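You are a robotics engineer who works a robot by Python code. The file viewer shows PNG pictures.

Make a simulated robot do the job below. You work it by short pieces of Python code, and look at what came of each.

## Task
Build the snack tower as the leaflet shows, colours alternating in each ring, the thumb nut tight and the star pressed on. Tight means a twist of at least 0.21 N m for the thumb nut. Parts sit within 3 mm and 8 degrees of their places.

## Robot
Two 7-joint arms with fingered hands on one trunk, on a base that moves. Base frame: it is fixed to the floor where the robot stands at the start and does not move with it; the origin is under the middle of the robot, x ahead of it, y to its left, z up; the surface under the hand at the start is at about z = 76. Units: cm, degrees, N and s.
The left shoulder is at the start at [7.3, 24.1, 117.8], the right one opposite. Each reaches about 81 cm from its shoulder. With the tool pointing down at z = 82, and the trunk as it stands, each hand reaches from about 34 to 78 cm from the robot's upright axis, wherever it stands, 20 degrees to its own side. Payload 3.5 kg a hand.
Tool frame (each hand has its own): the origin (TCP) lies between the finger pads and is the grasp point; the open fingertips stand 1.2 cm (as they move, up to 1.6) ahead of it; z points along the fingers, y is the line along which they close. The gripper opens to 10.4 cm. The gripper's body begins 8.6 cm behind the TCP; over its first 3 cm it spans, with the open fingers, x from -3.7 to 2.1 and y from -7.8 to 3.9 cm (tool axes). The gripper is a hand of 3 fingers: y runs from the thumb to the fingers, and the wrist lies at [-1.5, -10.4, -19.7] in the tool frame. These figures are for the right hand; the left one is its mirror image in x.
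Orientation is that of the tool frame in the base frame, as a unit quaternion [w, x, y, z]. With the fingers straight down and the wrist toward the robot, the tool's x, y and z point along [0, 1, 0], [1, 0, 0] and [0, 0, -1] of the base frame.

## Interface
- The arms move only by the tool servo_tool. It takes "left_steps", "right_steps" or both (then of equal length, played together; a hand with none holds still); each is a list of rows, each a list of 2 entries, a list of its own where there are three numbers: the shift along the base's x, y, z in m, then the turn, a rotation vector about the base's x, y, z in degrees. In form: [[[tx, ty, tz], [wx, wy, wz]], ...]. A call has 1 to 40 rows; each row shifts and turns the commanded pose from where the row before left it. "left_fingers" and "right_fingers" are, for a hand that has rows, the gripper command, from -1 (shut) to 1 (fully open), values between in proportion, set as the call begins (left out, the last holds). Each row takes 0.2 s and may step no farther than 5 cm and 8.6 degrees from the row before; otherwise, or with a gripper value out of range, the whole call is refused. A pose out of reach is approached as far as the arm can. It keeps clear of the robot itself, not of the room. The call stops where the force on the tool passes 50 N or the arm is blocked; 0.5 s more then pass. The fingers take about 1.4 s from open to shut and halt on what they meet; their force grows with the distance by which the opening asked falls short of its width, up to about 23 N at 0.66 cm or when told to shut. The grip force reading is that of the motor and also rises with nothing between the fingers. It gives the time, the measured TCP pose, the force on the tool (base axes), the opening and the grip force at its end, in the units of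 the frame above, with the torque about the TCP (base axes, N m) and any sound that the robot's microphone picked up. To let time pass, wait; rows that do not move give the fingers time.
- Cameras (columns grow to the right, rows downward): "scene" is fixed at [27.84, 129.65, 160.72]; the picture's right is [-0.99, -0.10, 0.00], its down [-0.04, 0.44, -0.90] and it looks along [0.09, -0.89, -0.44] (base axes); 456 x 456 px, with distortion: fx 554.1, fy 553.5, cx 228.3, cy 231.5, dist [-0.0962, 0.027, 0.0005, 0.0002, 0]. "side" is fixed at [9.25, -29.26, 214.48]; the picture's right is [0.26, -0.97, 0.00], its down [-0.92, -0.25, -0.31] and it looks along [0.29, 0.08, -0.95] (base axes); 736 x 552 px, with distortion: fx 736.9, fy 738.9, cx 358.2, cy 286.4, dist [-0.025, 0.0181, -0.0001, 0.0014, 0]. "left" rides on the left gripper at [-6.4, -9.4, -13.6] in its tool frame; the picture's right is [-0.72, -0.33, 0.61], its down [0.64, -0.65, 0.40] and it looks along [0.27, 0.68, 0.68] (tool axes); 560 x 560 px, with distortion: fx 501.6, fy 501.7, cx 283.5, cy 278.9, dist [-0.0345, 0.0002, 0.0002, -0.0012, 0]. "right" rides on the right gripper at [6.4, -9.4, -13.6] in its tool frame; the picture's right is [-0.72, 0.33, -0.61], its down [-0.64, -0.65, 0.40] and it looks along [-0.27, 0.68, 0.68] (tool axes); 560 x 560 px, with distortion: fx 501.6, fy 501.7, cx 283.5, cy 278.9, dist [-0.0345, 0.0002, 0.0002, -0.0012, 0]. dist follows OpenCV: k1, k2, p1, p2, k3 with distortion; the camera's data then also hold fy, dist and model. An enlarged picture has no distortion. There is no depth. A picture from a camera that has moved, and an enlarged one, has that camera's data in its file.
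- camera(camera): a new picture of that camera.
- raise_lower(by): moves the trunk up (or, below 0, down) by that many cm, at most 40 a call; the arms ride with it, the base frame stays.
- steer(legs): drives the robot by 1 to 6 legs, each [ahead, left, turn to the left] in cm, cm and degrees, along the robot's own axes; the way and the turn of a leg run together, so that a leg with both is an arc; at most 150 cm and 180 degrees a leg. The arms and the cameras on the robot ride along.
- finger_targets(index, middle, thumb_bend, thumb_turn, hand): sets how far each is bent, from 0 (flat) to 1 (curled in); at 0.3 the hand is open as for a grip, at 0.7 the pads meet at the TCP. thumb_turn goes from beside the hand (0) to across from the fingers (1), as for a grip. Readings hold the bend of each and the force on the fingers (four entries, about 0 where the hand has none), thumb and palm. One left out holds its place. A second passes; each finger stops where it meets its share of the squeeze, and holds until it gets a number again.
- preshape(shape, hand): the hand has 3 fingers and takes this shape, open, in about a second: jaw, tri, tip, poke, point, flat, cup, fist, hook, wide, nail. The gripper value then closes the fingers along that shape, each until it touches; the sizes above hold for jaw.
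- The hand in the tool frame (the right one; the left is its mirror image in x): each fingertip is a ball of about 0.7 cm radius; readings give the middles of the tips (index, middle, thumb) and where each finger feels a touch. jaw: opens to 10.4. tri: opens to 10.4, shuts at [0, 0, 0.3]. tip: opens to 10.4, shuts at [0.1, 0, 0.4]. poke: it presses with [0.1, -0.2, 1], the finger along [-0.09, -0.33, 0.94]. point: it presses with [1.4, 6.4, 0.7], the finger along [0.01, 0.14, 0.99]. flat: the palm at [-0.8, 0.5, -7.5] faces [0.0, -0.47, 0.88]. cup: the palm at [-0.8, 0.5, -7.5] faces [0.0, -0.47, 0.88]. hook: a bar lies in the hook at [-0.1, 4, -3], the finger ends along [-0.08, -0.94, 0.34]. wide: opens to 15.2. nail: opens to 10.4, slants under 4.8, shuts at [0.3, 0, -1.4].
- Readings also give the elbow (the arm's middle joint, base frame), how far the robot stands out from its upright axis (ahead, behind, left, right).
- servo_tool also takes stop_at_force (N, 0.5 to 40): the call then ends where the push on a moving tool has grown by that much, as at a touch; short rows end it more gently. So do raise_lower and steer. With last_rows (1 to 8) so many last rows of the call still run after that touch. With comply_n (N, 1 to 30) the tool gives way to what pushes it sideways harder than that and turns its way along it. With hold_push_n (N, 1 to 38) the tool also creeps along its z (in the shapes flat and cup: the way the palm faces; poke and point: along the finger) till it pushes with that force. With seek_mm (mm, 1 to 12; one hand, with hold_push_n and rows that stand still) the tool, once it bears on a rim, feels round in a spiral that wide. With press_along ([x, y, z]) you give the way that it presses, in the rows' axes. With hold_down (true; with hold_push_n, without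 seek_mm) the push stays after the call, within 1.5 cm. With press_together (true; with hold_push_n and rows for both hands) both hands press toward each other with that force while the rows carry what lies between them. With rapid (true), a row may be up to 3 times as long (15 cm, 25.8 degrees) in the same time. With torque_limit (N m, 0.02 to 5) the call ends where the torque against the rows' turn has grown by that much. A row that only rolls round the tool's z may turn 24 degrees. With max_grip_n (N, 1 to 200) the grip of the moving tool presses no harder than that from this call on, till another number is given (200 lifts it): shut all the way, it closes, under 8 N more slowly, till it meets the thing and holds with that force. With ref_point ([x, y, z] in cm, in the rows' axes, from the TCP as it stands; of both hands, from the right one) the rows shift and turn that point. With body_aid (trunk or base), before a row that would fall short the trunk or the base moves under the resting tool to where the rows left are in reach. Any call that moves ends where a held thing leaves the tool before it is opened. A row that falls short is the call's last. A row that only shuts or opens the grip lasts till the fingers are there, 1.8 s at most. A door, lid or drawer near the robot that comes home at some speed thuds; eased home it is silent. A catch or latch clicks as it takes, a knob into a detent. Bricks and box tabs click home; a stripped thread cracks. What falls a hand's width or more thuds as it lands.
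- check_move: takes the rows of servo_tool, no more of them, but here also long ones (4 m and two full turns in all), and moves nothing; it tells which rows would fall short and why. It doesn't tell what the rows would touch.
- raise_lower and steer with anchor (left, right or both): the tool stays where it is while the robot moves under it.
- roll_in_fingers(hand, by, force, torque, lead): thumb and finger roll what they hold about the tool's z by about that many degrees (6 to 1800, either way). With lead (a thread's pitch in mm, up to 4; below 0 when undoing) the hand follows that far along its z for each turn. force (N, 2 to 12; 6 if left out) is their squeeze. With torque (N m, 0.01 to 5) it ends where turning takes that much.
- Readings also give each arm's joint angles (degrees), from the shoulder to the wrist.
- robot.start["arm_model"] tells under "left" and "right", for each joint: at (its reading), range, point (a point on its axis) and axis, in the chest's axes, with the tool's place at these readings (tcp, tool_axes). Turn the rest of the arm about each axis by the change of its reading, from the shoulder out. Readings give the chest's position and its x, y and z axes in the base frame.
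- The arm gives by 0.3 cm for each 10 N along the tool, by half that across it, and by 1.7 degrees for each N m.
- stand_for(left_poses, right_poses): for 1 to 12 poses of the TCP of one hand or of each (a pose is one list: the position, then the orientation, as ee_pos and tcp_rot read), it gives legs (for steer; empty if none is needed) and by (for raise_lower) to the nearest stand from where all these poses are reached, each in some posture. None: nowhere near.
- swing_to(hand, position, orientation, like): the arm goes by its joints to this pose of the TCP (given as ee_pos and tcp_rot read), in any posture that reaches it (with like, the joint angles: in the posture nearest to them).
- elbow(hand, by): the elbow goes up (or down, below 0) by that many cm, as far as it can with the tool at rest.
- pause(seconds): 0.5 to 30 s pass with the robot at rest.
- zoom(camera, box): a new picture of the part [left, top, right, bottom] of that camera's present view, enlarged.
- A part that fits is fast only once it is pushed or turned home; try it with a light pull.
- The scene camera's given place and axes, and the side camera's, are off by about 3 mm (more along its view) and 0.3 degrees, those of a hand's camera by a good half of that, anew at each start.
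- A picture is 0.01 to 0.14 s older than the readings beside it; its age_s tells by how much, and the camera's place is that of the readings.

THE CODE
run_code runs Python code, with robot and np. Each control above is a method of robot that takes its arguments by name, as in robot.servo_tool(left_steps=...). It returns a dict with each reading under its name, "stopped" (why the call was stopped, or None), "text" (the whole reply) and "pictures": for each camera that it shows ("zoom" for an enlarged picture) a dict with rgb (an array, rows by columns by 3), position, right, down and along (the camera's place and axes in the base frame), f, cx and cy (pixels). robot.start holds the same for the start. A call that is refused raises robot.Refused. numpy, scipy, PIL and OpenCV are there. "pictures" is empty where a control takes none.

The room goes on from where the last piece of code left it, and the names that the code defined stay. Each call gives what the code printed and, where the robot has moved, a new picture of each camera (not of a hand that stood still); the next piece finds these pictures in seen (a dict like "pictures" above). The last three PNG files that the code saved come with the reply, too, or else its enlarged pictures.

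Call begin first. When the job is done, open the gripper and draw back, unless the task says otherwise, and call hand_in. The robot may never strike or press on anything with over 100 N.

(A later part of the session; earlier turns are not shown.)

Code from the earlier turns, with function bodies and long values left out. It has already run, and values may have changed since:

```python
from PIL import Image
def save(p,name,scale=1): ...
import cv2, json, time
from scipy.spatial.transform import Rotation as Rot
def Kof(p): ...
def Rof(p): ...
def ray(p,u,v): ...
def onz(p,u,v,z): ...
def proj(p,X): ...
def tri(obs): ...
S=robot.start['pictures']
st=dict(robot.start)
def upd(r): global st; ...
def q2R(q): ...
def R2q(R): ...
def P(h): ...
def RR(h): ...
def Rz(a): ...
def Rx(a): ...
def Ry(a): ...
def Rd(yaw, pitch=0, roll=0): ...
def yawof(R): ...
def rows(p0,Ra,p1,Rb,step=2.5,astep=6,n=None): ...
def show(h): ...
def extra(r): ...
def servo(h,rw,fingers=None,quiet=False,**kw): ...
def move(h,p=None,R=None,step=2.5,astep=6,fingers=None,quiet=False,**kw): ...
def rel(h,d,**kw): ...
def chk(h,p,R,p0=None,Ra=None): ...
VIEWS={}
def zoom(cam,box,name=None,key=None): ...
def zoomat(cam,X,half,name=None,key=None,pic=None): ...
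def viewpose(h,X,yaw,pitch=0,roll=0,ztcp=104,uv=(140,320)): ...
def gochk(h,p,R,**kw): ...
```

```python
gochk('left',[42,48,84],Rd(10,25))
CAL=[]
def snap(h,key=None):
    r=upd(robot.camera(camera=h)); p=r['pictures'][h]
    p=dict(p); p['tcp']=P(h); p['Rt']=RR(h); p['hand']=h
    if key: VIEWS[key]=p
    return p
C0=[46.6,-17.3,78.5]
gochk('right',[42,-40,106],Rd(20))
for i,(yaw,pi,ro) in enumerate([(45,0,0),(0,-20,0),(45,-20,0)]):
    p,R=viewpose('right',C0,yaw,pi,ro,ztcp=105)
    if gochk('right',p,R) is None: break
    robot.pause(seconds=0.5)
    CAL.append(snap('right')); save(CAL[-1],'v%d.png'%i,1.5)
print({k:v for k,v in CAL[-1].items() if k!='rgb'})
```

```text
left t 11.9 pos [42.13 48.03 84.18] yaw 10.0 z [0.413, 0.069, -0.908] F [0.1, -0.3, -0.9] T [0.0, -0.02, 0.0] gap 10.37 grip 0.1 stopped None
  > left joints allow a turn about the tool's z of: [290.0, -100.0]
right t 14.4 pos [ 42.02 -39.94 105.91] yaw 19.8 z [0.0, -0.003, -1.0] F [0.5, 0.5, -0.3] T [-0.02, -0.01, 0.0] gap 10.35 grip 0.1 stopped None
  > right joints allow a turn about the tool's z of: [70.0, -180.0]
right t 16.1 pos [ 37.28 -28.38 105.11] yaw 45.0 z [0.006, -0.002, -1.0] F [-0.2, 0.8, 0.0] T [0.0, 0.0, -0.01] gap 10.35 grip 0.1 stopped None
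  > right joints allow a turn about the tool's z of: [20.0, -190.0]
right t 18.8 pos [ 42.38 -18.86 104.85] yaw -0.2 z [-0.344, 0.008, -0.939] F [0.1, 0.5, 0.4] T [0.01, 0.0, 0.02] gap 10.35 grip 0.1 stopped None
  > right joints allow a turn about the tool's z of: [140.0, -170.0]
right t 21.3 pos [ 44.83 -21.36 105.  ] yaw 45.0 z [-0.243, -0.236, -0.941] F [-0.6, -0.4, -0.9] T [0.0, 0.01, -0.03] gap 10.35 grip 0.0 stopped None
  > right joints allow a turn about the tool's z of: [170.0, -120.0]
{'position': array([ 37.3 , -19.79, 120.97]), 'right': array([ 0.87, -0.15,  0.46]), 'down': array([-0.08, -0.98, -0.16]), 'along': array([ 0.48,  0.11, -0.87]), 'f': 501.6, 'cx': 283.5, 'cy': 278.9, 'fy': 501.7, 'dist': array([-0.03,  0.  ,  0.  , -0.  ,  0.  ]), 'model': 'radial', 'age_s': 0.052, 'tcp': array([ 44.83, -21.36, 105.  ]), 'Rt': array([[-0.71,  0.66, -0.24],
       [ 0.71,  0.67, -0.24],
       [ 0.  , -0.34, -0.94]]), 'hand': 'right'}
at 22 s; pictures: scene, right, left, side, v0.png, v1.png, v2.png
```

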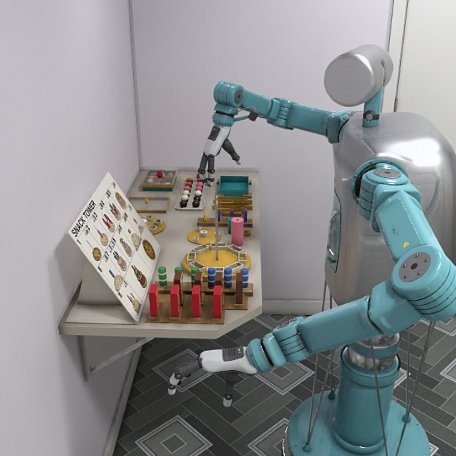

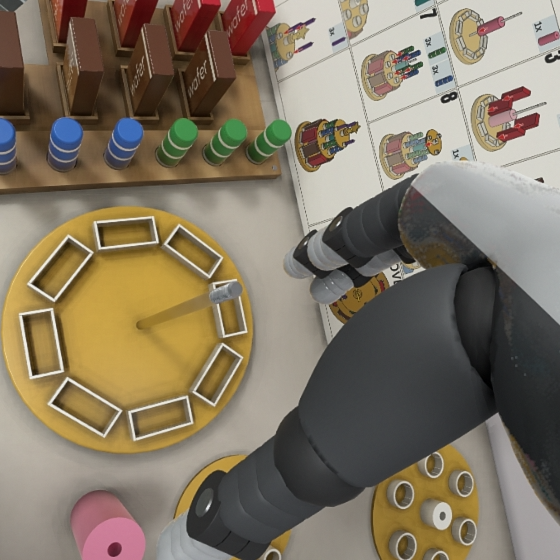

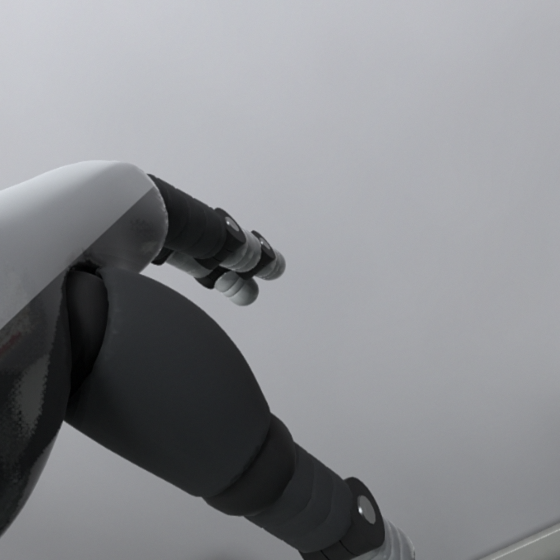

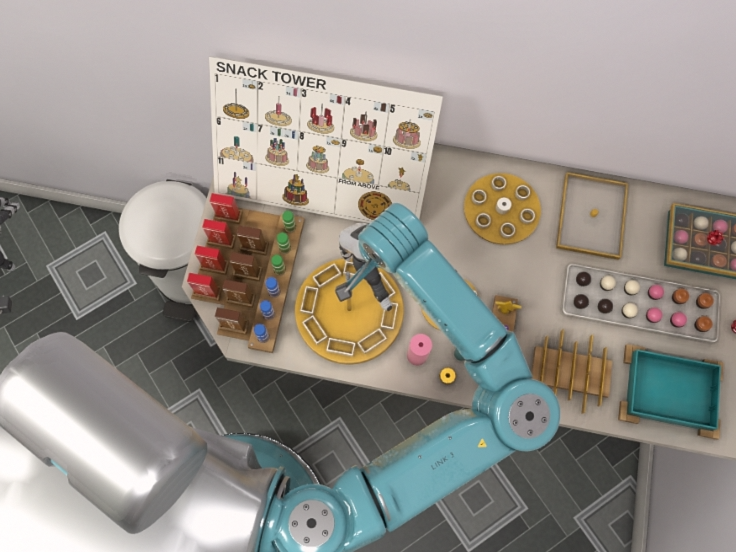

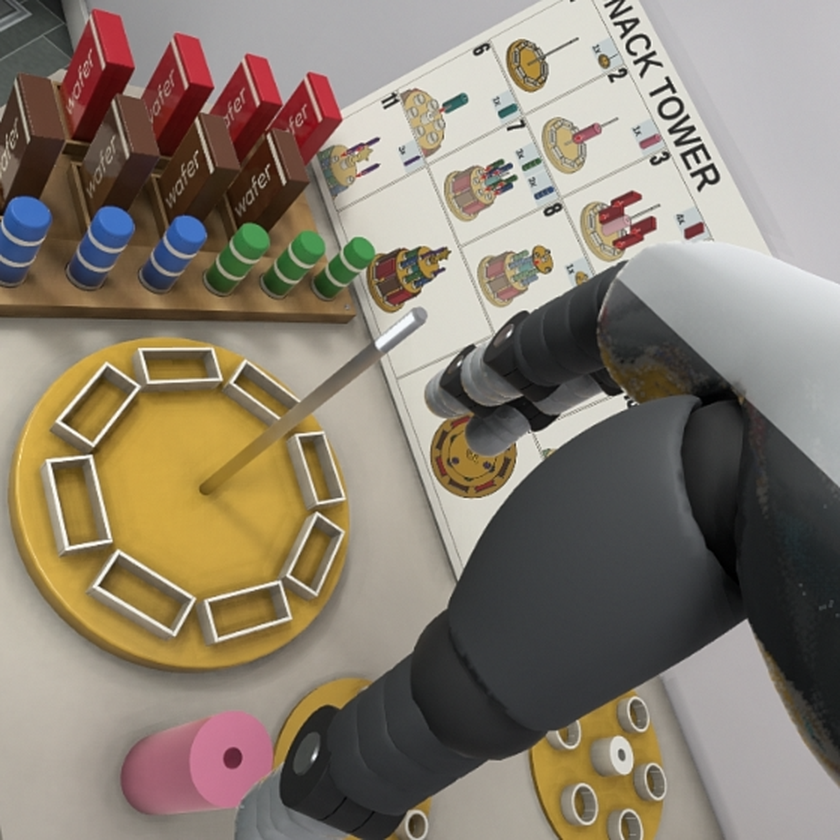

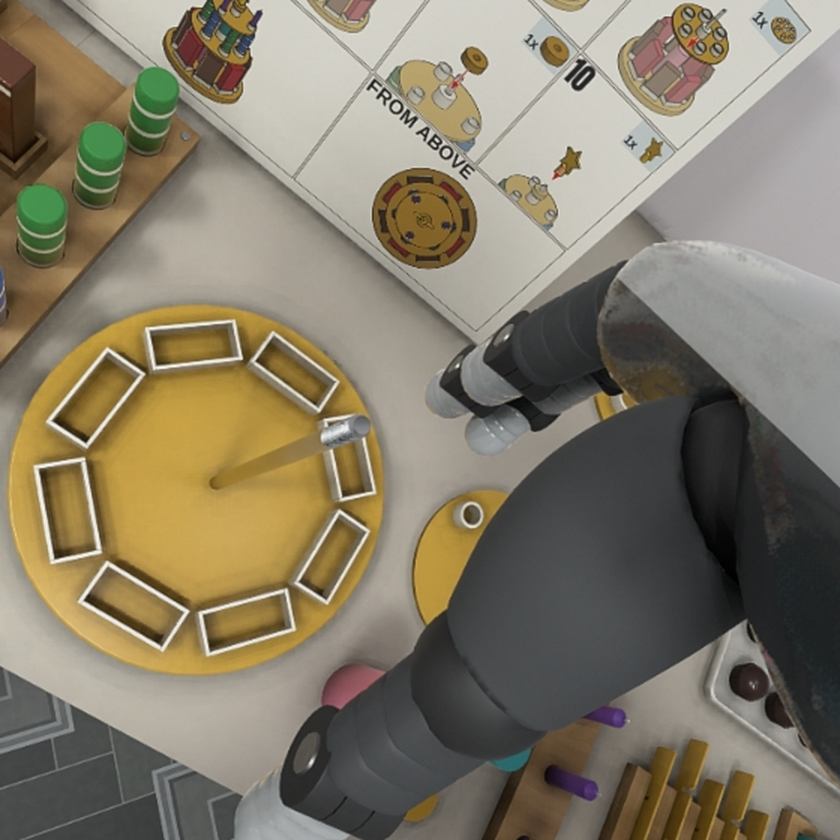

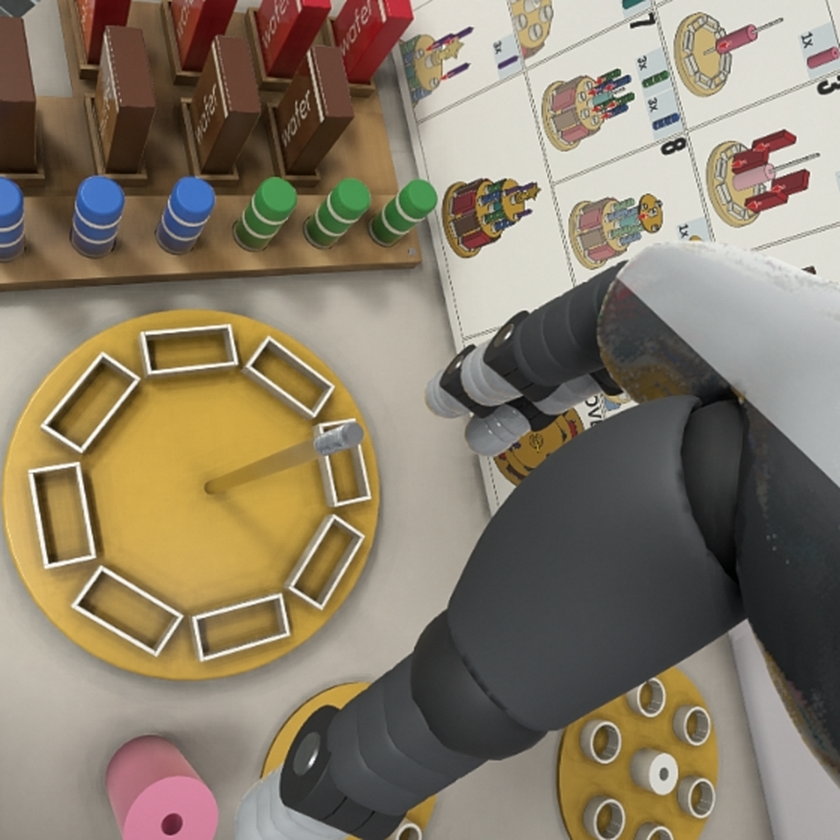

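```python
for i,(yaw,pi,ro,zt) in enumerate([(90,0,0,105),(125,-5,0,105),(90,-10,25,106),(45,-5,-25,108),(20,-20,25,107),(-35,-20,0,107)]):
    p,R=viewpose('right',C0,yaw,pi,ro,ztcp=zt)
    print(p)
    if gochk('right',p,R) is None: continue
    robot.pause(seconds=0.5)
    CAL.append(snap('right')); save(CAL[-1],'v%d.png'%i,1)
im=np.concatenate([np.concatenate([c['rgb'] for c in CAL[k:k+3]],1) for k in range(0,len(CAL)-len(CAL)%3,3)],0)
Image.fromarray(im.astype(np.uint8)).save('m.png')
import os
for i in range(6):
    if os.path.exists('v%d.png'%i): os.remove('v%d.png'%i)
```

```text
[ 47.74 -31.96 105.  ]
right t 24.0 pos [ 47.69 -31.97 105.09] yaw 90.1 z [0.002, 0.006, -1.0] F [0.1, -0.2, 0.1] T [0.02, -0.01, 0.02] gap 10.35 grip 0.1 stopped None
  > right joints allow a turn about the tool's z of: [230.0, -110.0]
[ 54.37 -26.16 105.  ]
right t 26.1 pos [ 54.29 -26.16 105.07] yaw 125.3 z [0.05, -0.078, -0.996] F [0.5, 0.4, 0.2] T [0.01, 0.0, 0.0] gap 10.35 grip 0.1 stopped None
  > right joints allow a turn about the tool's z of: [270.0, -60.0]
[ 59.34 -28.36 106.  ]
NOT MOVED: right hand would fall short: row 2, 3 (row 2: joint 6 at its end (1 is at the shoulder); short by 1.3 cm and 11.0 degrees; no clear posture reaches the last pose from here; it does with the base 10.0 cm ahead and 0.0 to the left; it does with the tool turned by [0.0, -30.0, 5.0] degrees about the base axes; with body_aid the robot looks for a place from which the rows are in reach)
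[ 27.4  -18.87 108.  ]
NOT MOVED: right hand would fall short: row 4, 5 (row 4: joint 4 at its end (1 is at the shoulder); short by 2.9 cm and 8.0 degrees; the last pose is in reach with the trunk moved by -15.0 cm; with body_aid the robot looks for a place from which the rows are in reach)
[ 45.26 -31.2  107.  ]
right t 30.8 pos [ 45.23 -31.17 106.76] yaw 19.7 z [-0.435, 0.286, -0.853] F [-0.5, -0.3, -0.2] T [-0.01, -0.04, -0.01] gap 10.35 grip 0.1 stopped None
  > right joints allow a turn about the tool's z of: [130.0, -90.0]
[ 42.22 -15.82 107.  ]
right t 33.5 pos [ 42.42 -15.68 107.18] yaw -34.8 z [-0.28, 0.196, -0.94] F [0.8, 0.3, 0.0] T [-0.01, -0.01, 0.01] gap 10.35 grip 0.0 stopped None
  > right joints allow a turn about the tool's z of: [110.0, -240.0]
at 34 s; pictures: scene, right, side, m.png
```

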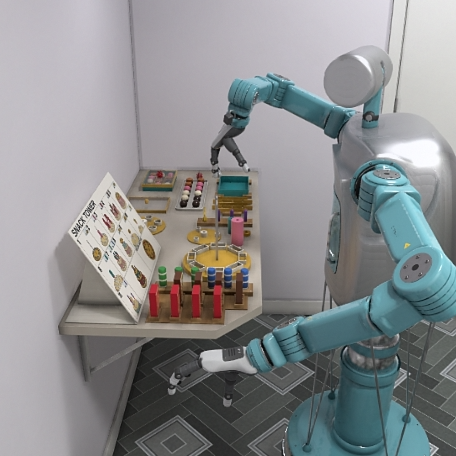

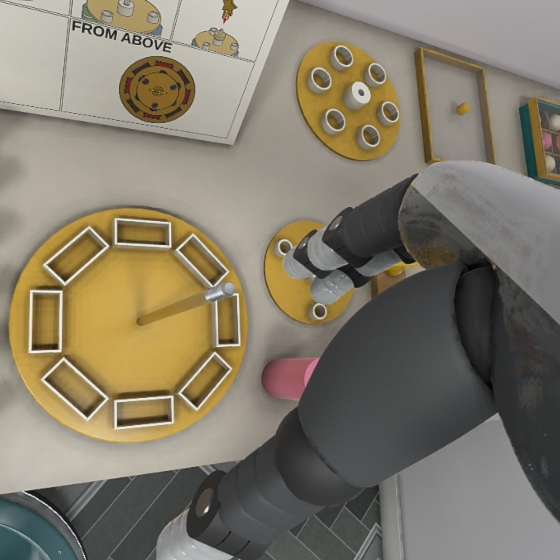

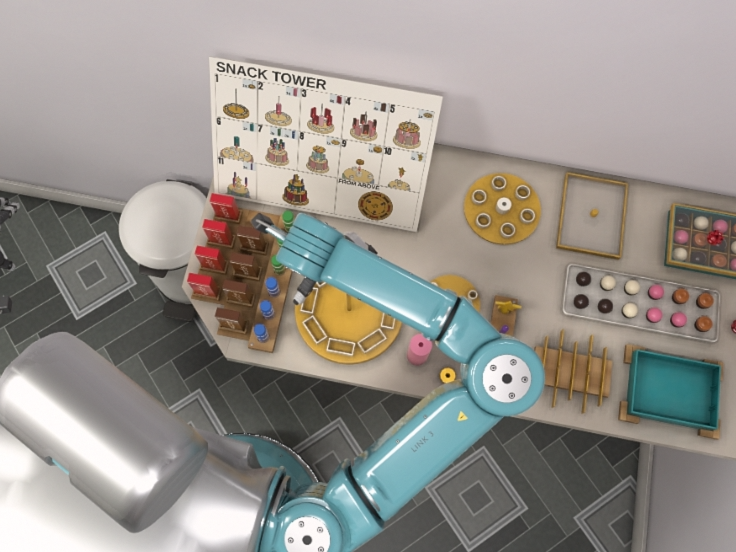

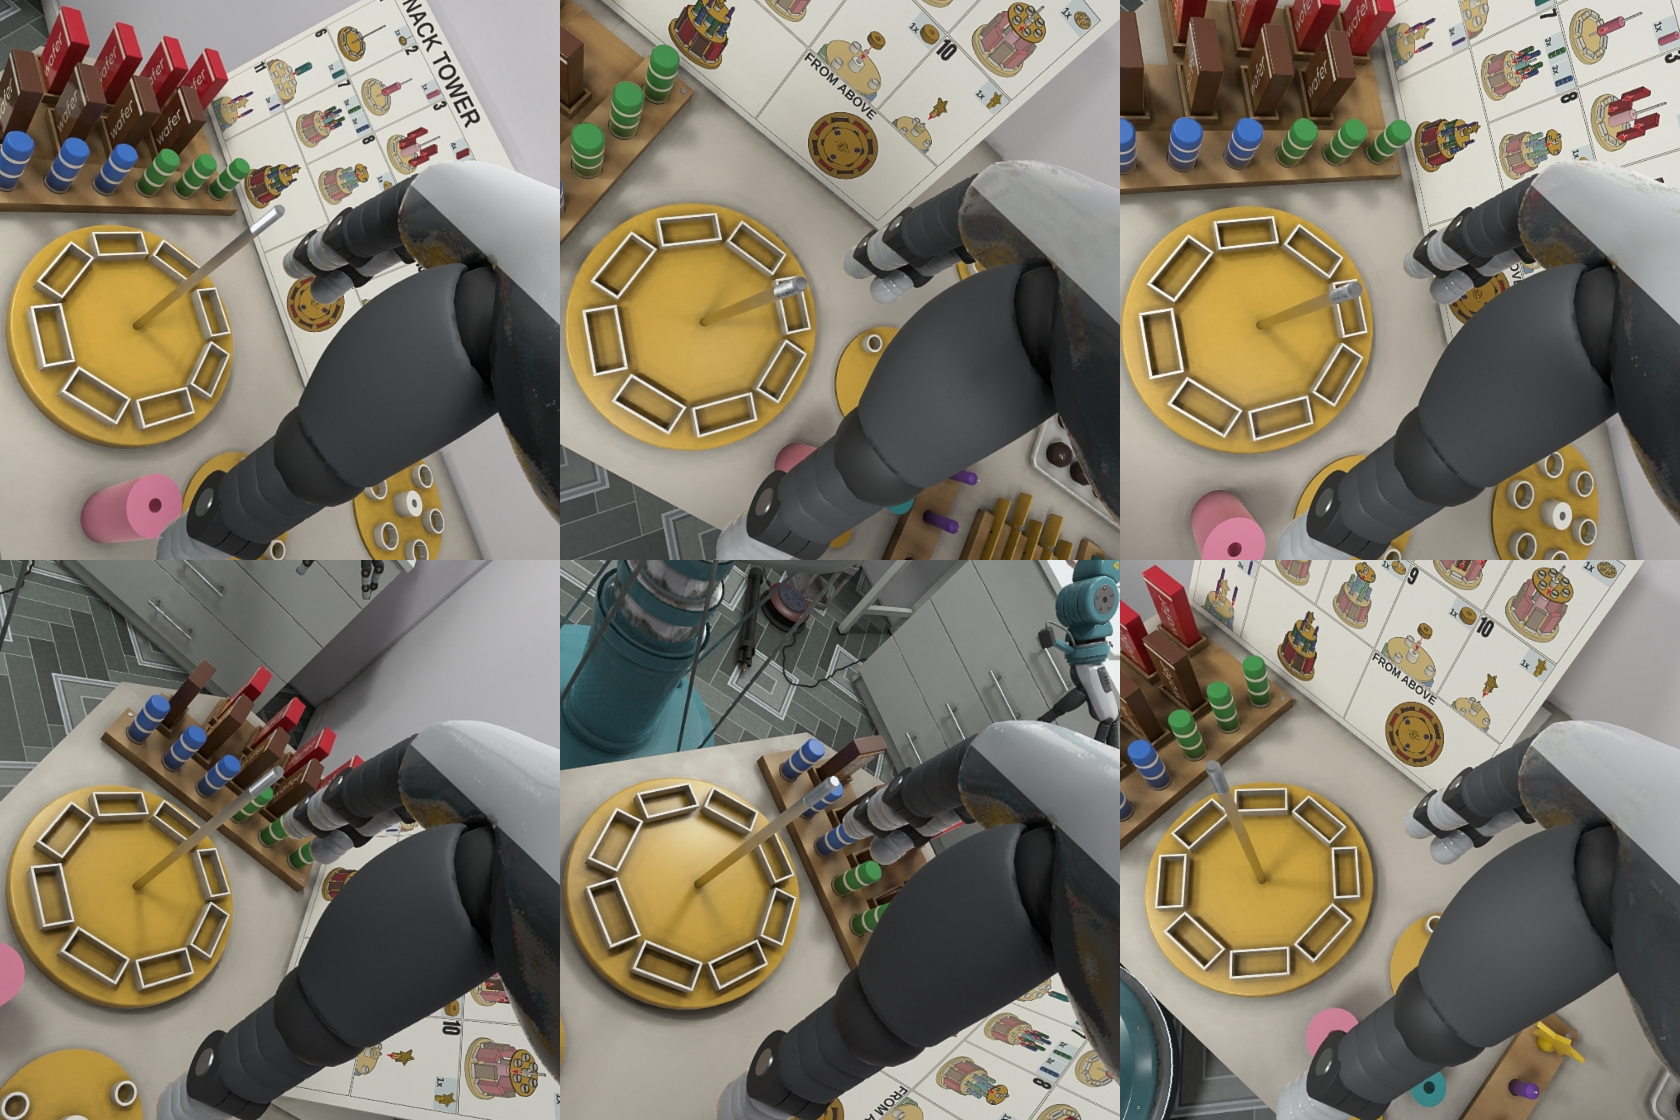

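```python
from scipy import ndimage as ndi
from scipy.optimize import least_squares
sb=VIEWS['s_base']
for c in [[(356,48),(468,70),(457,125),(344,100)],[(279,400),(395,421),(385,478),(267,456)],[(171,163),(226,172),(201,285),(146,273)],[(537,233),(591,242),(570,354),(516,344)]]:
    X=np.array([onz(sb,u,v,78.8) for u,v in c]); print(X.mean(0),[round(np.linalg.norm(X[i]-X[i-1]),2) for i in range(4)])
CORR={'right':np.zeros(6),'left':np.zeros(6),'side':np.zeros(6),'scene':np.zeros(6)}
def corr(p,cam,c=None):
    c=CORR[cam] if c is None else c
    R=Rof(p); q=dict(p)
    q['position']=np.array(p['position'])+R.T@c[:3]
    R2=Rot.from_rotvec(c[3:],degrees=True).as_matrix()@R
    q['right'],q['down'],q['along']=R2
    return q
def pocket_pts(m,n=7):
    cx,cy,z,yaw,r,hl,hw=m; A=[];T=[]
    for k in range(8):
        a=np.radians(yaw+45*k); er=np.array([np.cos(a),np.sin(a),0]); et=np.array([-np.sin(a),np.cos(a),0]); c=np.array([cx,cy,z])+r*er
        for s in(-1,1):
            for t in np.linspace(-.8,.8,n): A.append(c+s*hw*er+t*hl*et);T.append(et)
            for t in np.linspace(-.55,.55,3): A.append(c+s*hl*et+t*hw*er);T.append(er)
    return np.array(A),np.array(T)
def samp(img,uv):
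    return ndi.map_coordinates(img,[uv[...,1],uv[...,0]],order=3,mode='nearest')
def ridge(p,X,T,w):
    img=p['rgb'].astype(float); g=ndi.gaussian_filter(img[...,2]*0.7+img[...,1]*0.3,0.6)
    uv=proj(p,X); t=proj(p,X+0.05*T)-uv; t/=np.linalg.norm(t,axis=1)[:,None]; n=np.stack([-t[:,1],t[:,0]],1)
    s=np.arange(-w,w+.01,0.1)
    pr=samp(g,uv[:,None,:]+s[None,:,None]*n[:,None,:])
    out=[]
    for i in range(len(X)):
        k=pr[i].argmax(); mx=pr[i,k]
        lo=max(pr[i,:k+1].min(),pr[i,k:].min())
        if k<3 or k>len(s)-4 or mx-lo<12 or mx<150: out.append(np.nan); continue
        th=mx-0.5*min(mx-lo,50); a=k;b=k
        while a>0 and pr[i,a]>th:a-=1
        while b<len(s)-1 and pr[i,b]>th:b+=1
        out.append((s[a]+s[b])/2)
    out=np.array(out); return uv+out[:,None]*n,n,~np.isnan(out)
def overlay(p,Xs,name,scale=1,box=None,col=(0,255,0),rad=1):
    im=np.ascontiguousarray(p['rgb'].astype(np.uint8)); x0=y0=0
    if box is not None:
        x0,y0,x1,y1=[int(b) for b in box]; im=np.ascontiguousarray(im[y0:y1,x0:x1])
    im=cv2.resize(im,None,fx=scale,fy=scale,interpolation=cv2.INTER_CUBIC)
    if len(Xs):
      for u,v in proj(p,Xs):
        cv2.circle(im,(int(((u-x0+.5)*scale-.5)*16),int(((v-y0+.5)*scale-.5)*16)),int(rad*16),col,-1,cv2.LINE_AA,4)
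    if name: Image.fromarray(im).save(name)
    return im
m=np.array([46.7,-17.3,78.8,4.4,7.75,2.42,1.05])
X,T=pocket_pts(m)
ims=[overlay(c,X,None,2,[0,190,280,470]) for c in CAL[:6]]
Image.fromarray(np.concatenate([np.concatenate(ims[:3],1),np.concatenate(ims[3:],1)],0)).save('m.png')
overlay(sb,X,'a.png')
```

```text
[ 54.52 -16.79  78.8 ] [np.float64(2.39), np.float64(4.86), np.float64(2.51), np.float64(4.91)]
[ 38.93 -17.85  78.8 ] [np.float64(2.4), np.float64(4.86), np.float64(2.42), np.float64(4.92)]
[46.24 -9.49 78.8 ] [np.float64(4.9), np.float64(2.36), np.float64(5.03), np.float64(2.36)]
[ 47.32 -25.09  78.8 ] [np.float64(4.88), np.float64(2.29), np.float64(4.92), np.float64(2.27)]
at 34 s; pictures: m.png, a.png
```

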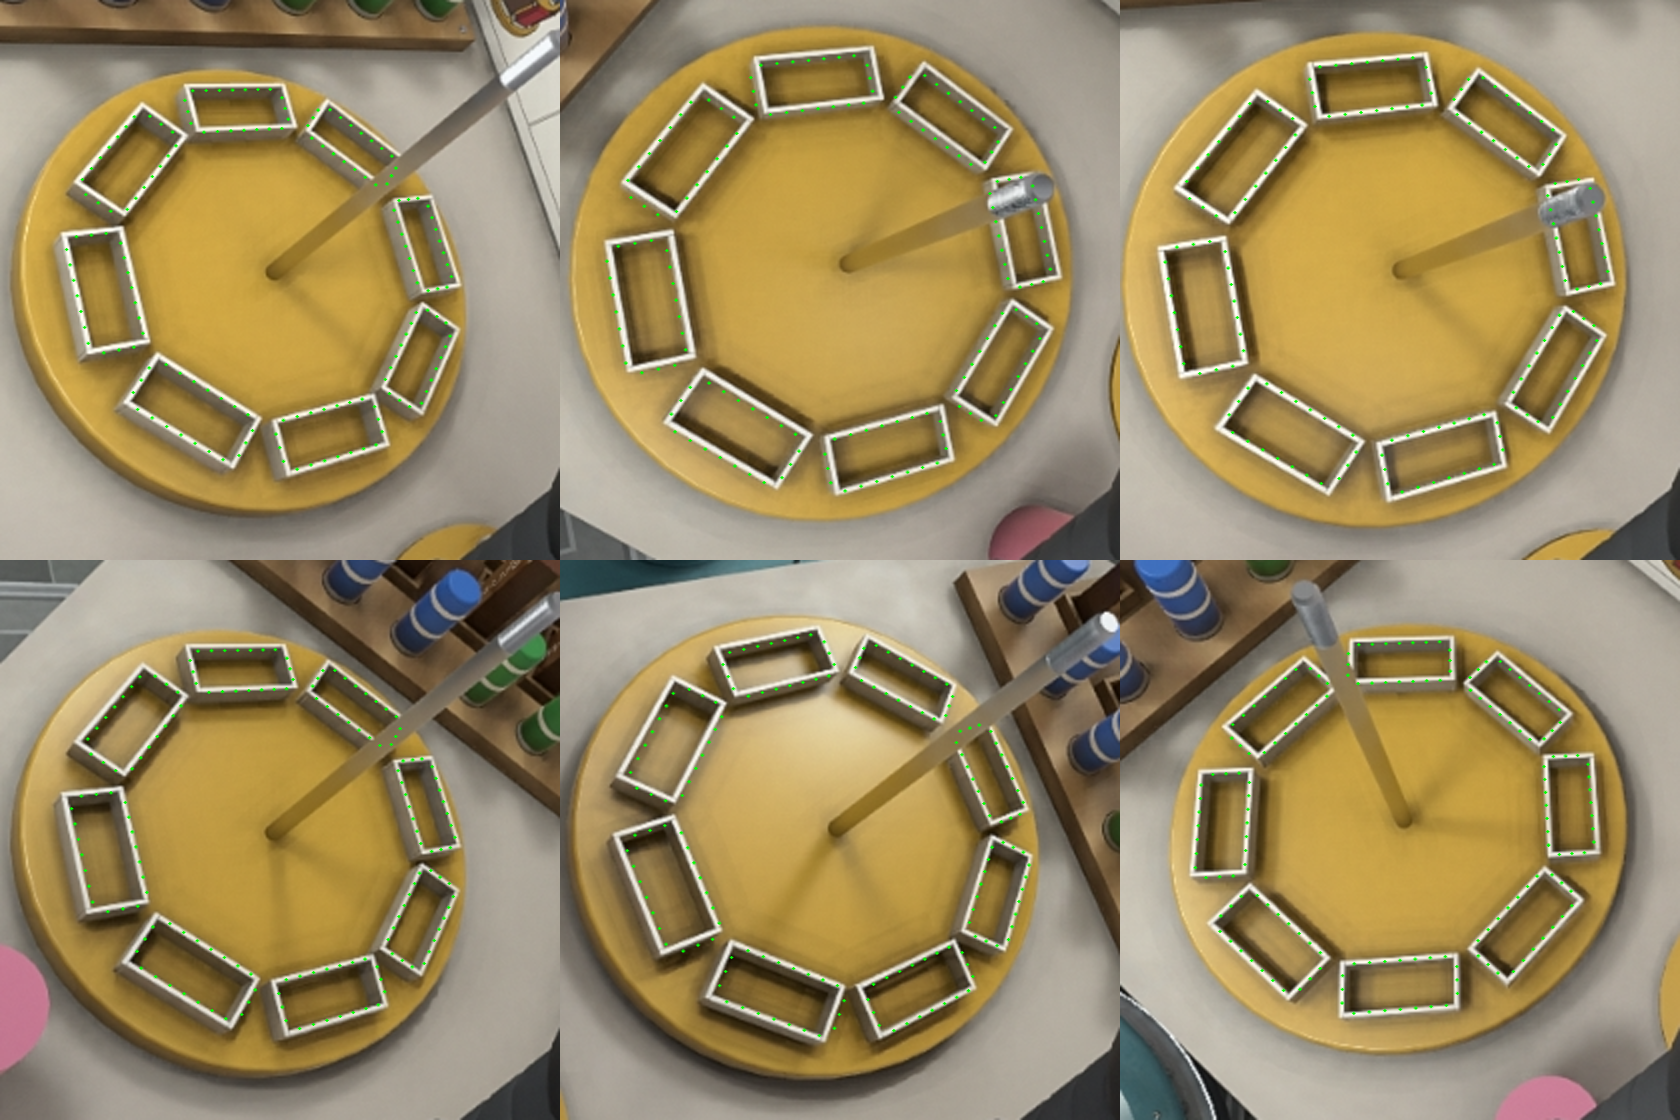

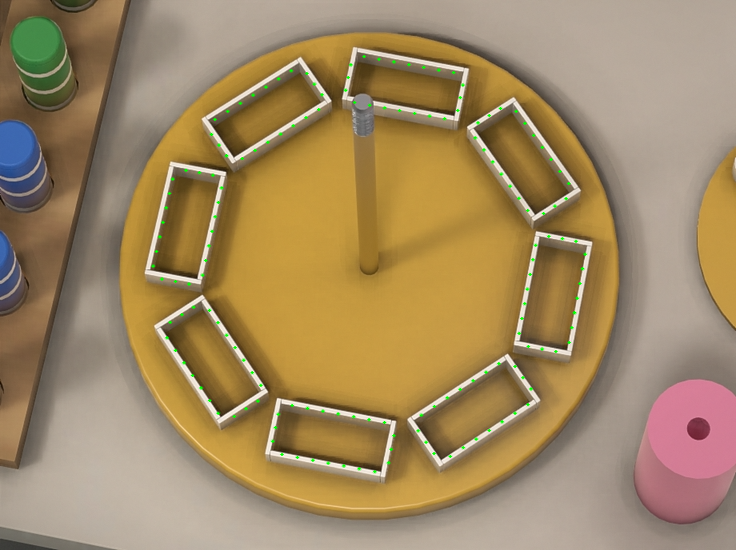

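```python
m=np.array([46.7,-17.3,78.9,4.1,7.8,2.38,1.08]); c=np.zeros(6)
for it,w in enumerate([6,5,4,3.5,3.5]):
    X,T=pocket_pts(m); obs=[ridge(corr(p,'right',c),X,T,w) for p in CAL]
    def res(x):
        X,T=pocket_pts(x[:7]); o=[]
        for p,(uv,n,ok) in zip(CAL,obs):
            o.append((((proj(corr(p,'right',x[7:]),X)-uv)*n).sum(1))[ok]/0.5)
        o.append(x[7:10]/0.17*3);o.append(x[10:]/0.17*3)
        return np.concatenate(o)
    s=least_squares(res,np.r_[m,c],loss='soft_l1'); m=s.x[:7]; c=s.x[7:]
    print(m.round(3).tolist(),c.round(3).tolist(),np.median(abs(s.fun))*0.5,len(s.fun))
# per-view residual shifts
X,T=pocket_pts(m)
for p,(uv,n,ok) in zip(CAL,obs):
    f=lambda d:(((proj(corr(p,'right',c),X+d)-uv)*n).sum(1))[ok]
    s=least_squares(f,np.zeros(3),loss='soft_l1',f_scale=.4); print(s.x.round(3).tolist(),np.median(abs(s.fun)).round(2))
```

```text
[46.702, -17.499, 79.077, 3.905, 7.873, 2.425, 1.114] [0.126, 0.173, -0.531, -0.102, -0.08, 0.026] 0.2870820788398544 1102
[46.702, -17.499, 79.077, 3.909, 7.867, 2.423, 1.112] [0.118, 0.18, -0.494, -0.106, -0.078, 0.026] 0.2945465405465441 1100
[46.702, -17.499, 79.076, 3.909, 7.866, 2.423, 1.112] [0.117, 0.179, -0.494, -0.105, -0.078, 0.027] 0.30004590672453624 1100
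[46.702, -17.499, 79.076, 3.912, 7.867, 2.424, 1.113] [0.119, 0.182, -0.497, -0.109, -0.077, 0.027] 0.2979808399357523 1102
[46.702, -17.499, 79.076, 3.912, 7.867, 2.424, 1.113] [0.119, 0.183, -0.497, -0.11, -0.077, 0.027] 0.29898891563035435 1102
[-0.008, 0.021, 0.067] 0.08
[0.131, 0.04, -0.003] 0.06
[-0.011, 0.009, -0.022] 0.06
[-0.014, -0.056, 0.029] 0.07
[0.017, 0.004, -0.032] 0.15
[-0.013, 0.011, -0.024] 0.06
[-0.145, -0.075, 0.049] 0.05
at 34 s; pictures: none, as the robot has not moved
```

```python
X,T=pocket_pts(m)
for p,(uv,n,ok) in zip(CAL,obs):
    f=lambda d:(((proj(corr(p,'right',d),X)-uv)*n).sum(1))[ok]
    s=least_squares(f,c,loss='soft_l1',f_scale=.2)
    J=s.jac; sdv=np.sqrt(np.diag(np.linalg.inv(J.T@J)))*0.12
    Rc=Rof(p); 
    print(s.x.round(3).tolist(),np.median(abs(s.fun)).round(3),sdv.round(3).tolist())
    print('    cam in tool',((np.array(p['position'])-p['tcp'])@p['Rt']).round(3).tolist(), (Rc@p['Rt'])[2].round(4).tolist())
```

```text
[0.25, -0.014, -0.459, 0.164, 0.11, 0.119] 0.046 [0.026, 0.026, 0.007, 0.029, 0.031, 0.019]
    cam in tool [6.603, -9.582, -13.419] [-0.2685, 0.6846, 0.6777]
[0.123, 0.022, -0.522, 0.243, -0.018, 0.132] 0.038 [0.044, 0.044, 0.01, 0.053, 0.058, 0.024]
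    cam in tool [6.377, -9.372, -13.544] [-0.264, 0.6877, 0.6763]
[0.196, -0.0, -0.491, 0.119, 0.002, 0.107] 0.044 [0.045, 0.044, 0.01, 0.053, 0.059, 0.025]
    cam in tool [6.505, -9.373, -13.567] [-0.2669, 0.6841, 0.6788]
[0.118, -0.072, -0.456, 0.166, -0.098, 0.105] 0.043 [0.027, 0.026, 0.007, 0.029, 0.031, 0.019]
    cam in tool [6.411, -9.265, -13.659] [-0.267, 0.6787, 0.6842]
[0.15, -0.317, -0.535, 0.423, -0.045, 0.292] 0.05 [0.03, 0.03, 0.007, 0.034, 0.036, 0.021]
    cam in tool [6.398, -9.425, -13.444] [-0.2702, 0.6829, 0.6787]
[0.119, -0.087, -0.542, 0.165, -0.103, 0.16] 0.03 [0.039, 0.042, 0.015, 0.048, 0.047, 0.019]
    cam in tool [6.315, -9.589, -13.588] [-0.2665, 0.6845, 0.6786]
[0.06, -0.124, -0.45, 0.095, -0.043, 0.048] 0.039 [0.05, 0.05, 0.011, 0.057, 0.062, 0.026]
    cam in tool [6.224, -9.468, -13.63] [-0.2706, 0.6819, 0.6796]
at 34 s; pictures: none, as the robot has not moved
```

```python
r=robot.camera(camera='right'); print(r.keys()); print(r['text'])
print(P('right'),st['right_tcp_rot'])
for k in range(3):
    upd(robot.pause(seconds=0.5)); p=snap('right')
    print(P('right'),st['right_tcp_rot'],p['position'],p['along'].tolist(),((np.array(p['position'])-p['tcp'])@p['Rt']).round(3).tolist())
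print(viewpose('right',C0,-35,-20,0,ztcp=107)[0],R2q(Rd(-35,-20)))
```

```text
dict_keys(['stopped', 'text', 'taken', 'pictures'])
taken
[ 42.42 -15.68 107.18] [-0.154, 0.873, 0.456, -0.08]
[ 42.28 -15.75 107.14] [-0.154, 0.873, 0.455, -0.081] [ 42.49  -8.16 123.23] [0.1811, -0.4548, -0.8719] [6.322, -9.439, -13.692]
[ 42.28 -15.75 107.14] [-0.155, 0.873, 0.456, -0.081] [ 42.49  -8.16 123.23] [0.181, -0.4548, -0.872] [6.348, -9.449, -13.673]
[ 42.28 -15.75 107.14] [-0.155, 0.873, 0.456, -0.081] [ 42.49  -8.16 123.23] [0.1811, -0.4548, -0.872] [6.348, -9.449, -13.673]
[ 42.22 -15.82 107.  ] [-0.1540278147522237, 0.8735351455197309, 0.4547336142564969, -0.08018180522849586]
at 36 s; pictures: scene, side
```

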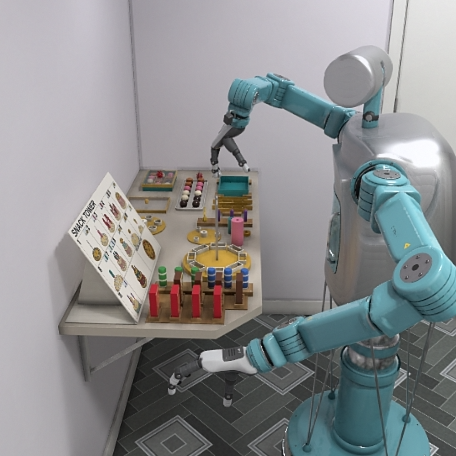

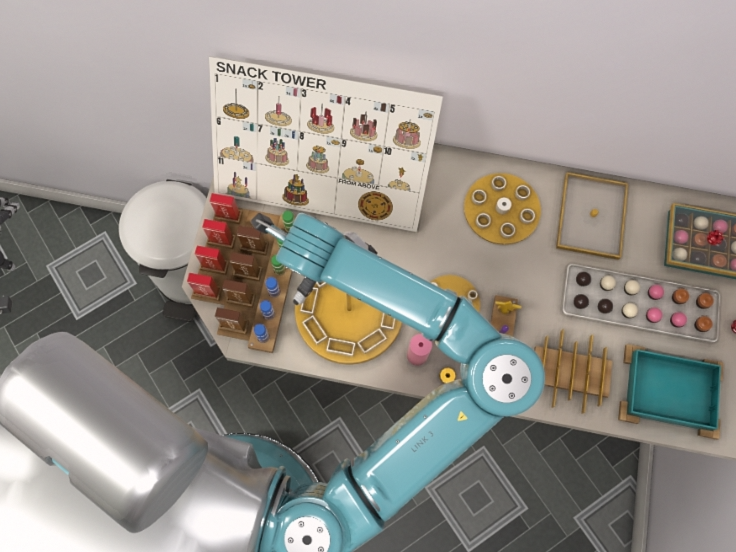

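```python
def settle(h=None,t=0.5):
    r=upd(robot.pause(seconds=t))
    if h: show(h)
    return r
gochk('right',[42,-30,108],Rd(0))
gochk('right',[40,-60,106],Rd(10)); settle('right')
VIEWS['s_full']=robot.camera(camera='side')['pictures']['side']; VIEWS['c_full']=robot.camera(camera='scene')['pictures']['scene']
zoomat('scene',[46.6,-17.4,87],48,'a.png','c_base')
zoomat('scene',[48,3,80],56,'b.png','c_rack')
zoomat('side',[48,3,80],75,'c.png','s_rack')
zoomat('side',[46.6,-17.4,78],57,None,'s_base')
```

```text
right t 37.4 pos [ 41.95 -30.2  107.8 ] yaw -0.2 z [0.006, -0.0, -1.0] F [0.3, -0.6, 0.1] T [0.01, 0.04, 0.02] gap 10.35 grip 0.1 stopped None
  > right joints allow a turn about the tool's z of: [130.0, -220.0]
right t 40.4 pos [ 40.03 -59.96 106.25] yaw 10.0 z [-0.002, 0.004, -1.0] F [0.1, 0.0, -0.6] T [0.0, 0.0, 0.01] gap 10.35 grip 0.0 stopped None
  > right joints allow a turn about the tool's z of: [110.0, -70.0]
right t 40.9 pos [ 40.04 -59.98 106.21] yaw 10.0 z [-0.002, 0.004, -1.0] F [0.2, -0.1, -0.3] T [0.0, 0.02, -0.01] gap 10.35 grip 0.1 stopped None
at 41 s; pictures: scene, right, side, a.png, b.png, c.png
```

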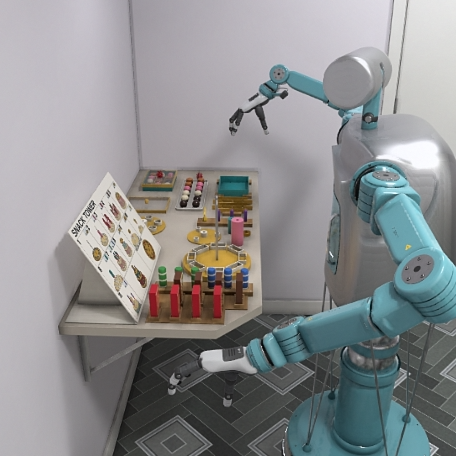

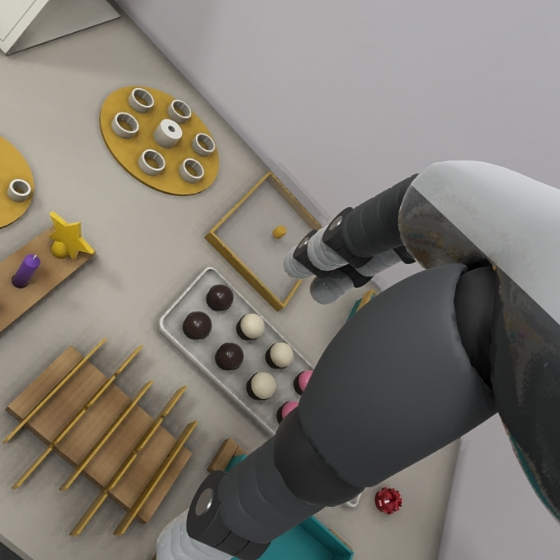

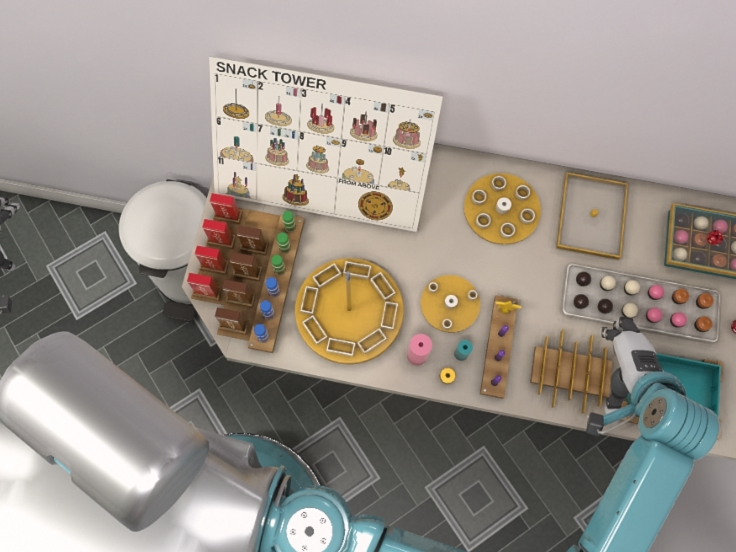

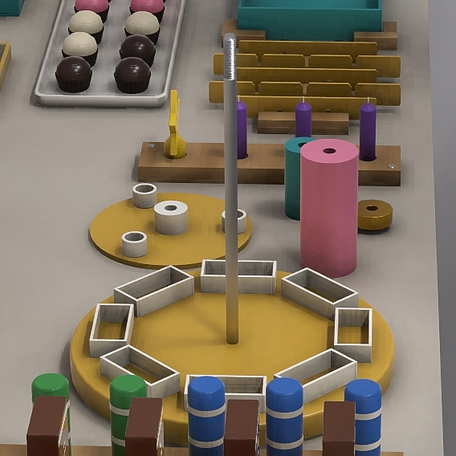

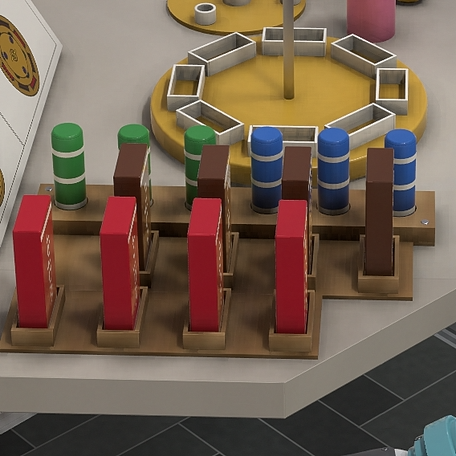

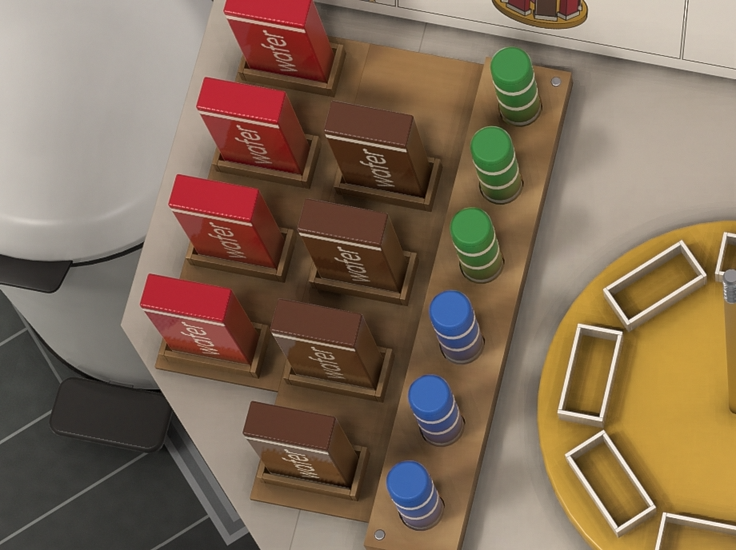

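```python
def fitall(items,m,C,ws=(5,4,3.5),sp=0.04,sr=0.07):
    cams=sorted(set(c for c,_ in items)); hv=[i for i,(c,_) in enumerate(items) if c in('left','right')]
    x=np.r_[m,np.concatenate([C[c] for c in cams]),np.zeros(6*len(hv))]
    def cam_of(x,i):
        c=items[i][0]; d=x[7+6*cams.index(c):13+6*cams.index(c)].copy()
        if i in hv: k=7+6*len(cams)+6*hv.index(i); d=d+x[k:k+6]
        return corr(items[i][1],c,d)
    for w in ws:
        X,T=pocket_pts(x[:7]); obs=[ridge(cam_of(x,i),X,T,w*(1 if i in hv else 1.5)) for i in range(len(items))]
        def res(x):
            X,T=pocket_pts(x[:7]); o=[]
            for i,(uv,n,ok) in enumerate(obs):
                e=(((proj(cam_of(x,i),X)-uv)*n).sum(1))[ok]/0.3
                o.append(np.sign(e)*np.sqrt(2*(np.sqrt(1+e*e)-1)))
            for k,c in enumerate(cams):
                s=np.array([.12,.12,.25,.15,.15,.15]) if c in('left','right') else np.array([.25,.25,.5,.3,.3,.3])
                o.append(x[7+6*k:13+6*k]/s)
            o.append((x[7+6*len(cams):].reshape(-1,6)/np.array([sp]*3+[sr]*3)).ravel())
            return np.concatenate(o)
        s=least_squares(res,x); x=s.x
    sdv=np.sqrt(np.diag(np.linalg.inv(s.jac.T@s.jac)))
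    print('m',x[:7].round(3).tolist(),'+-',sdv[:7].round(3).tolist(),'cost',np.median(abs(s.fun)))
    out={}
    for k,c in enumerate(cams): out[c]=x[7+6*k:13+6*k]; print(c,out[c].round(3).tolist(),sdv[7+6*k:13+6*k].round(2).tolist())
    print(x[7+6*len(cams):].reshape(-1,6).round(2))
    return x[:7],out,[cam_of(x,i) for i in range(len(items))]
items=[('right',p) for p in CAL]+[('side',VIEWS['s_base']),('scene',VIEWS['c_base'])]
def shiftfit(p,m,w):
    X,T=pocket_pts(m); c=np.zeros(6)
    best=None
    img=p['rgb'].astype(float); g=ndi.gaussian_filter(img[...,2],1.0); uv=proj(p,X)
    sc=[(samp(g,uv+[du,dv]).mean() if False else ndi.map_coordinates(g,[uv[:,1]+dv,uv[:,0]+du],order=1).mean(),du,dv) for du in range(-w,w+1) for dv in range(-w,w+1)]
    _,du,dv=max(sc); print('shift',du,dv)
    return np.array([0,0,0,-np.degrees(dv/p['f']),np.degrees(du/p['f']),0])
C={'right':c,'side':shiftfit(VIEWS['s_base'],m,25),'scene':shiftfit(VIEWS['c_base'],m,25)}
m,C,fitted=fitall(items,m,C)
CORR.update(C)
def circ(c,r,n=24,R=None):
    a=np.linspace(0,2*np.pi,n,endpoint=False); V=r*np.stack([np.cos(a),np.sin(a),0*a],1)
    return np.array(c)+(V if R is None else V@R.T)
def crop(p,Xc,Xs,half,size=280,rad=0.8):
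    u,v=proj(p,Xc)[0]; H,W=p['rgb'].shape[:2]; half=int(half)
    x0=int(min(max(u-half,0),W-2*half)); y0=int(min(max(v-half,0),H-2*half))
    im=overlay(p,Xs,None,size/(2*half),[x0,y0,x0+2*half,y0+2*half],rad=rad)
    return cv2.resize(im,(size,size))
def sheet(ims,name,nc=3):
    ims=list(ims)
    while len(ims)%nc: ims.append(np.zeros_like(ims[0]))
    Image.fromarray(np.concatenate([np.concatenate(ims[k:k+nc],1) for k in range(0,len(ims),nc)],0)).save(name)
top=[m[0],m[1],99.4]
sheet([crop(p,top,circ(top,0.4,12),20) for p in fitted],'m.png')
overlay(fitted[-1],pocket_pts(m)[0],'a.png',2)
```

```text
shift -5 -1
shift 3 -15
m [46.694, -17.471, 78.976, 3.954, 7.806, 2.403, 1.103] +- [0.029, 0.032, 0.101, 0.073, 0.017, 0.005, 0.002] cost 0.16572511447279292
right [0.008, -0.029, -0.061, 0.167, -0.002, 0.16] [0.06, 0.04, 0.1, 0.05, 0.05, 0.06]
scene [-0.106, 0.312, -0.328, 0.243, 0.031, 0.11] [0.19, 0.12, 0.36, 0.03, 0.06, 0.04]
side [0.14, 0.189, 0.193, -0.038, -0.015, 0.047] [0.14, 0.14, 0.29, 0.05, 0.06, 0.07]
[[ 0.01  0.03  0.02  0.02  0.05  0.02]
 [-0.01  0.05 -0.05  0.11  0.03  0.02]
 [ 0.02  0.   -0.02 -0.01 -0.02  0.01]
 [-0.   -0.    0.04 -0.   -0.04 -0.02]
 [ 0.01 -0.04 -0.03  0.02 -0.03  0.05]
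 [ 0.01 -0.   -0.   -0.01 -0.04  0.02]
 [-0.04 -0.04  0.04 -0.09  0.05 -0.07]]
at 41 s; pictures: m.png, a.png
```

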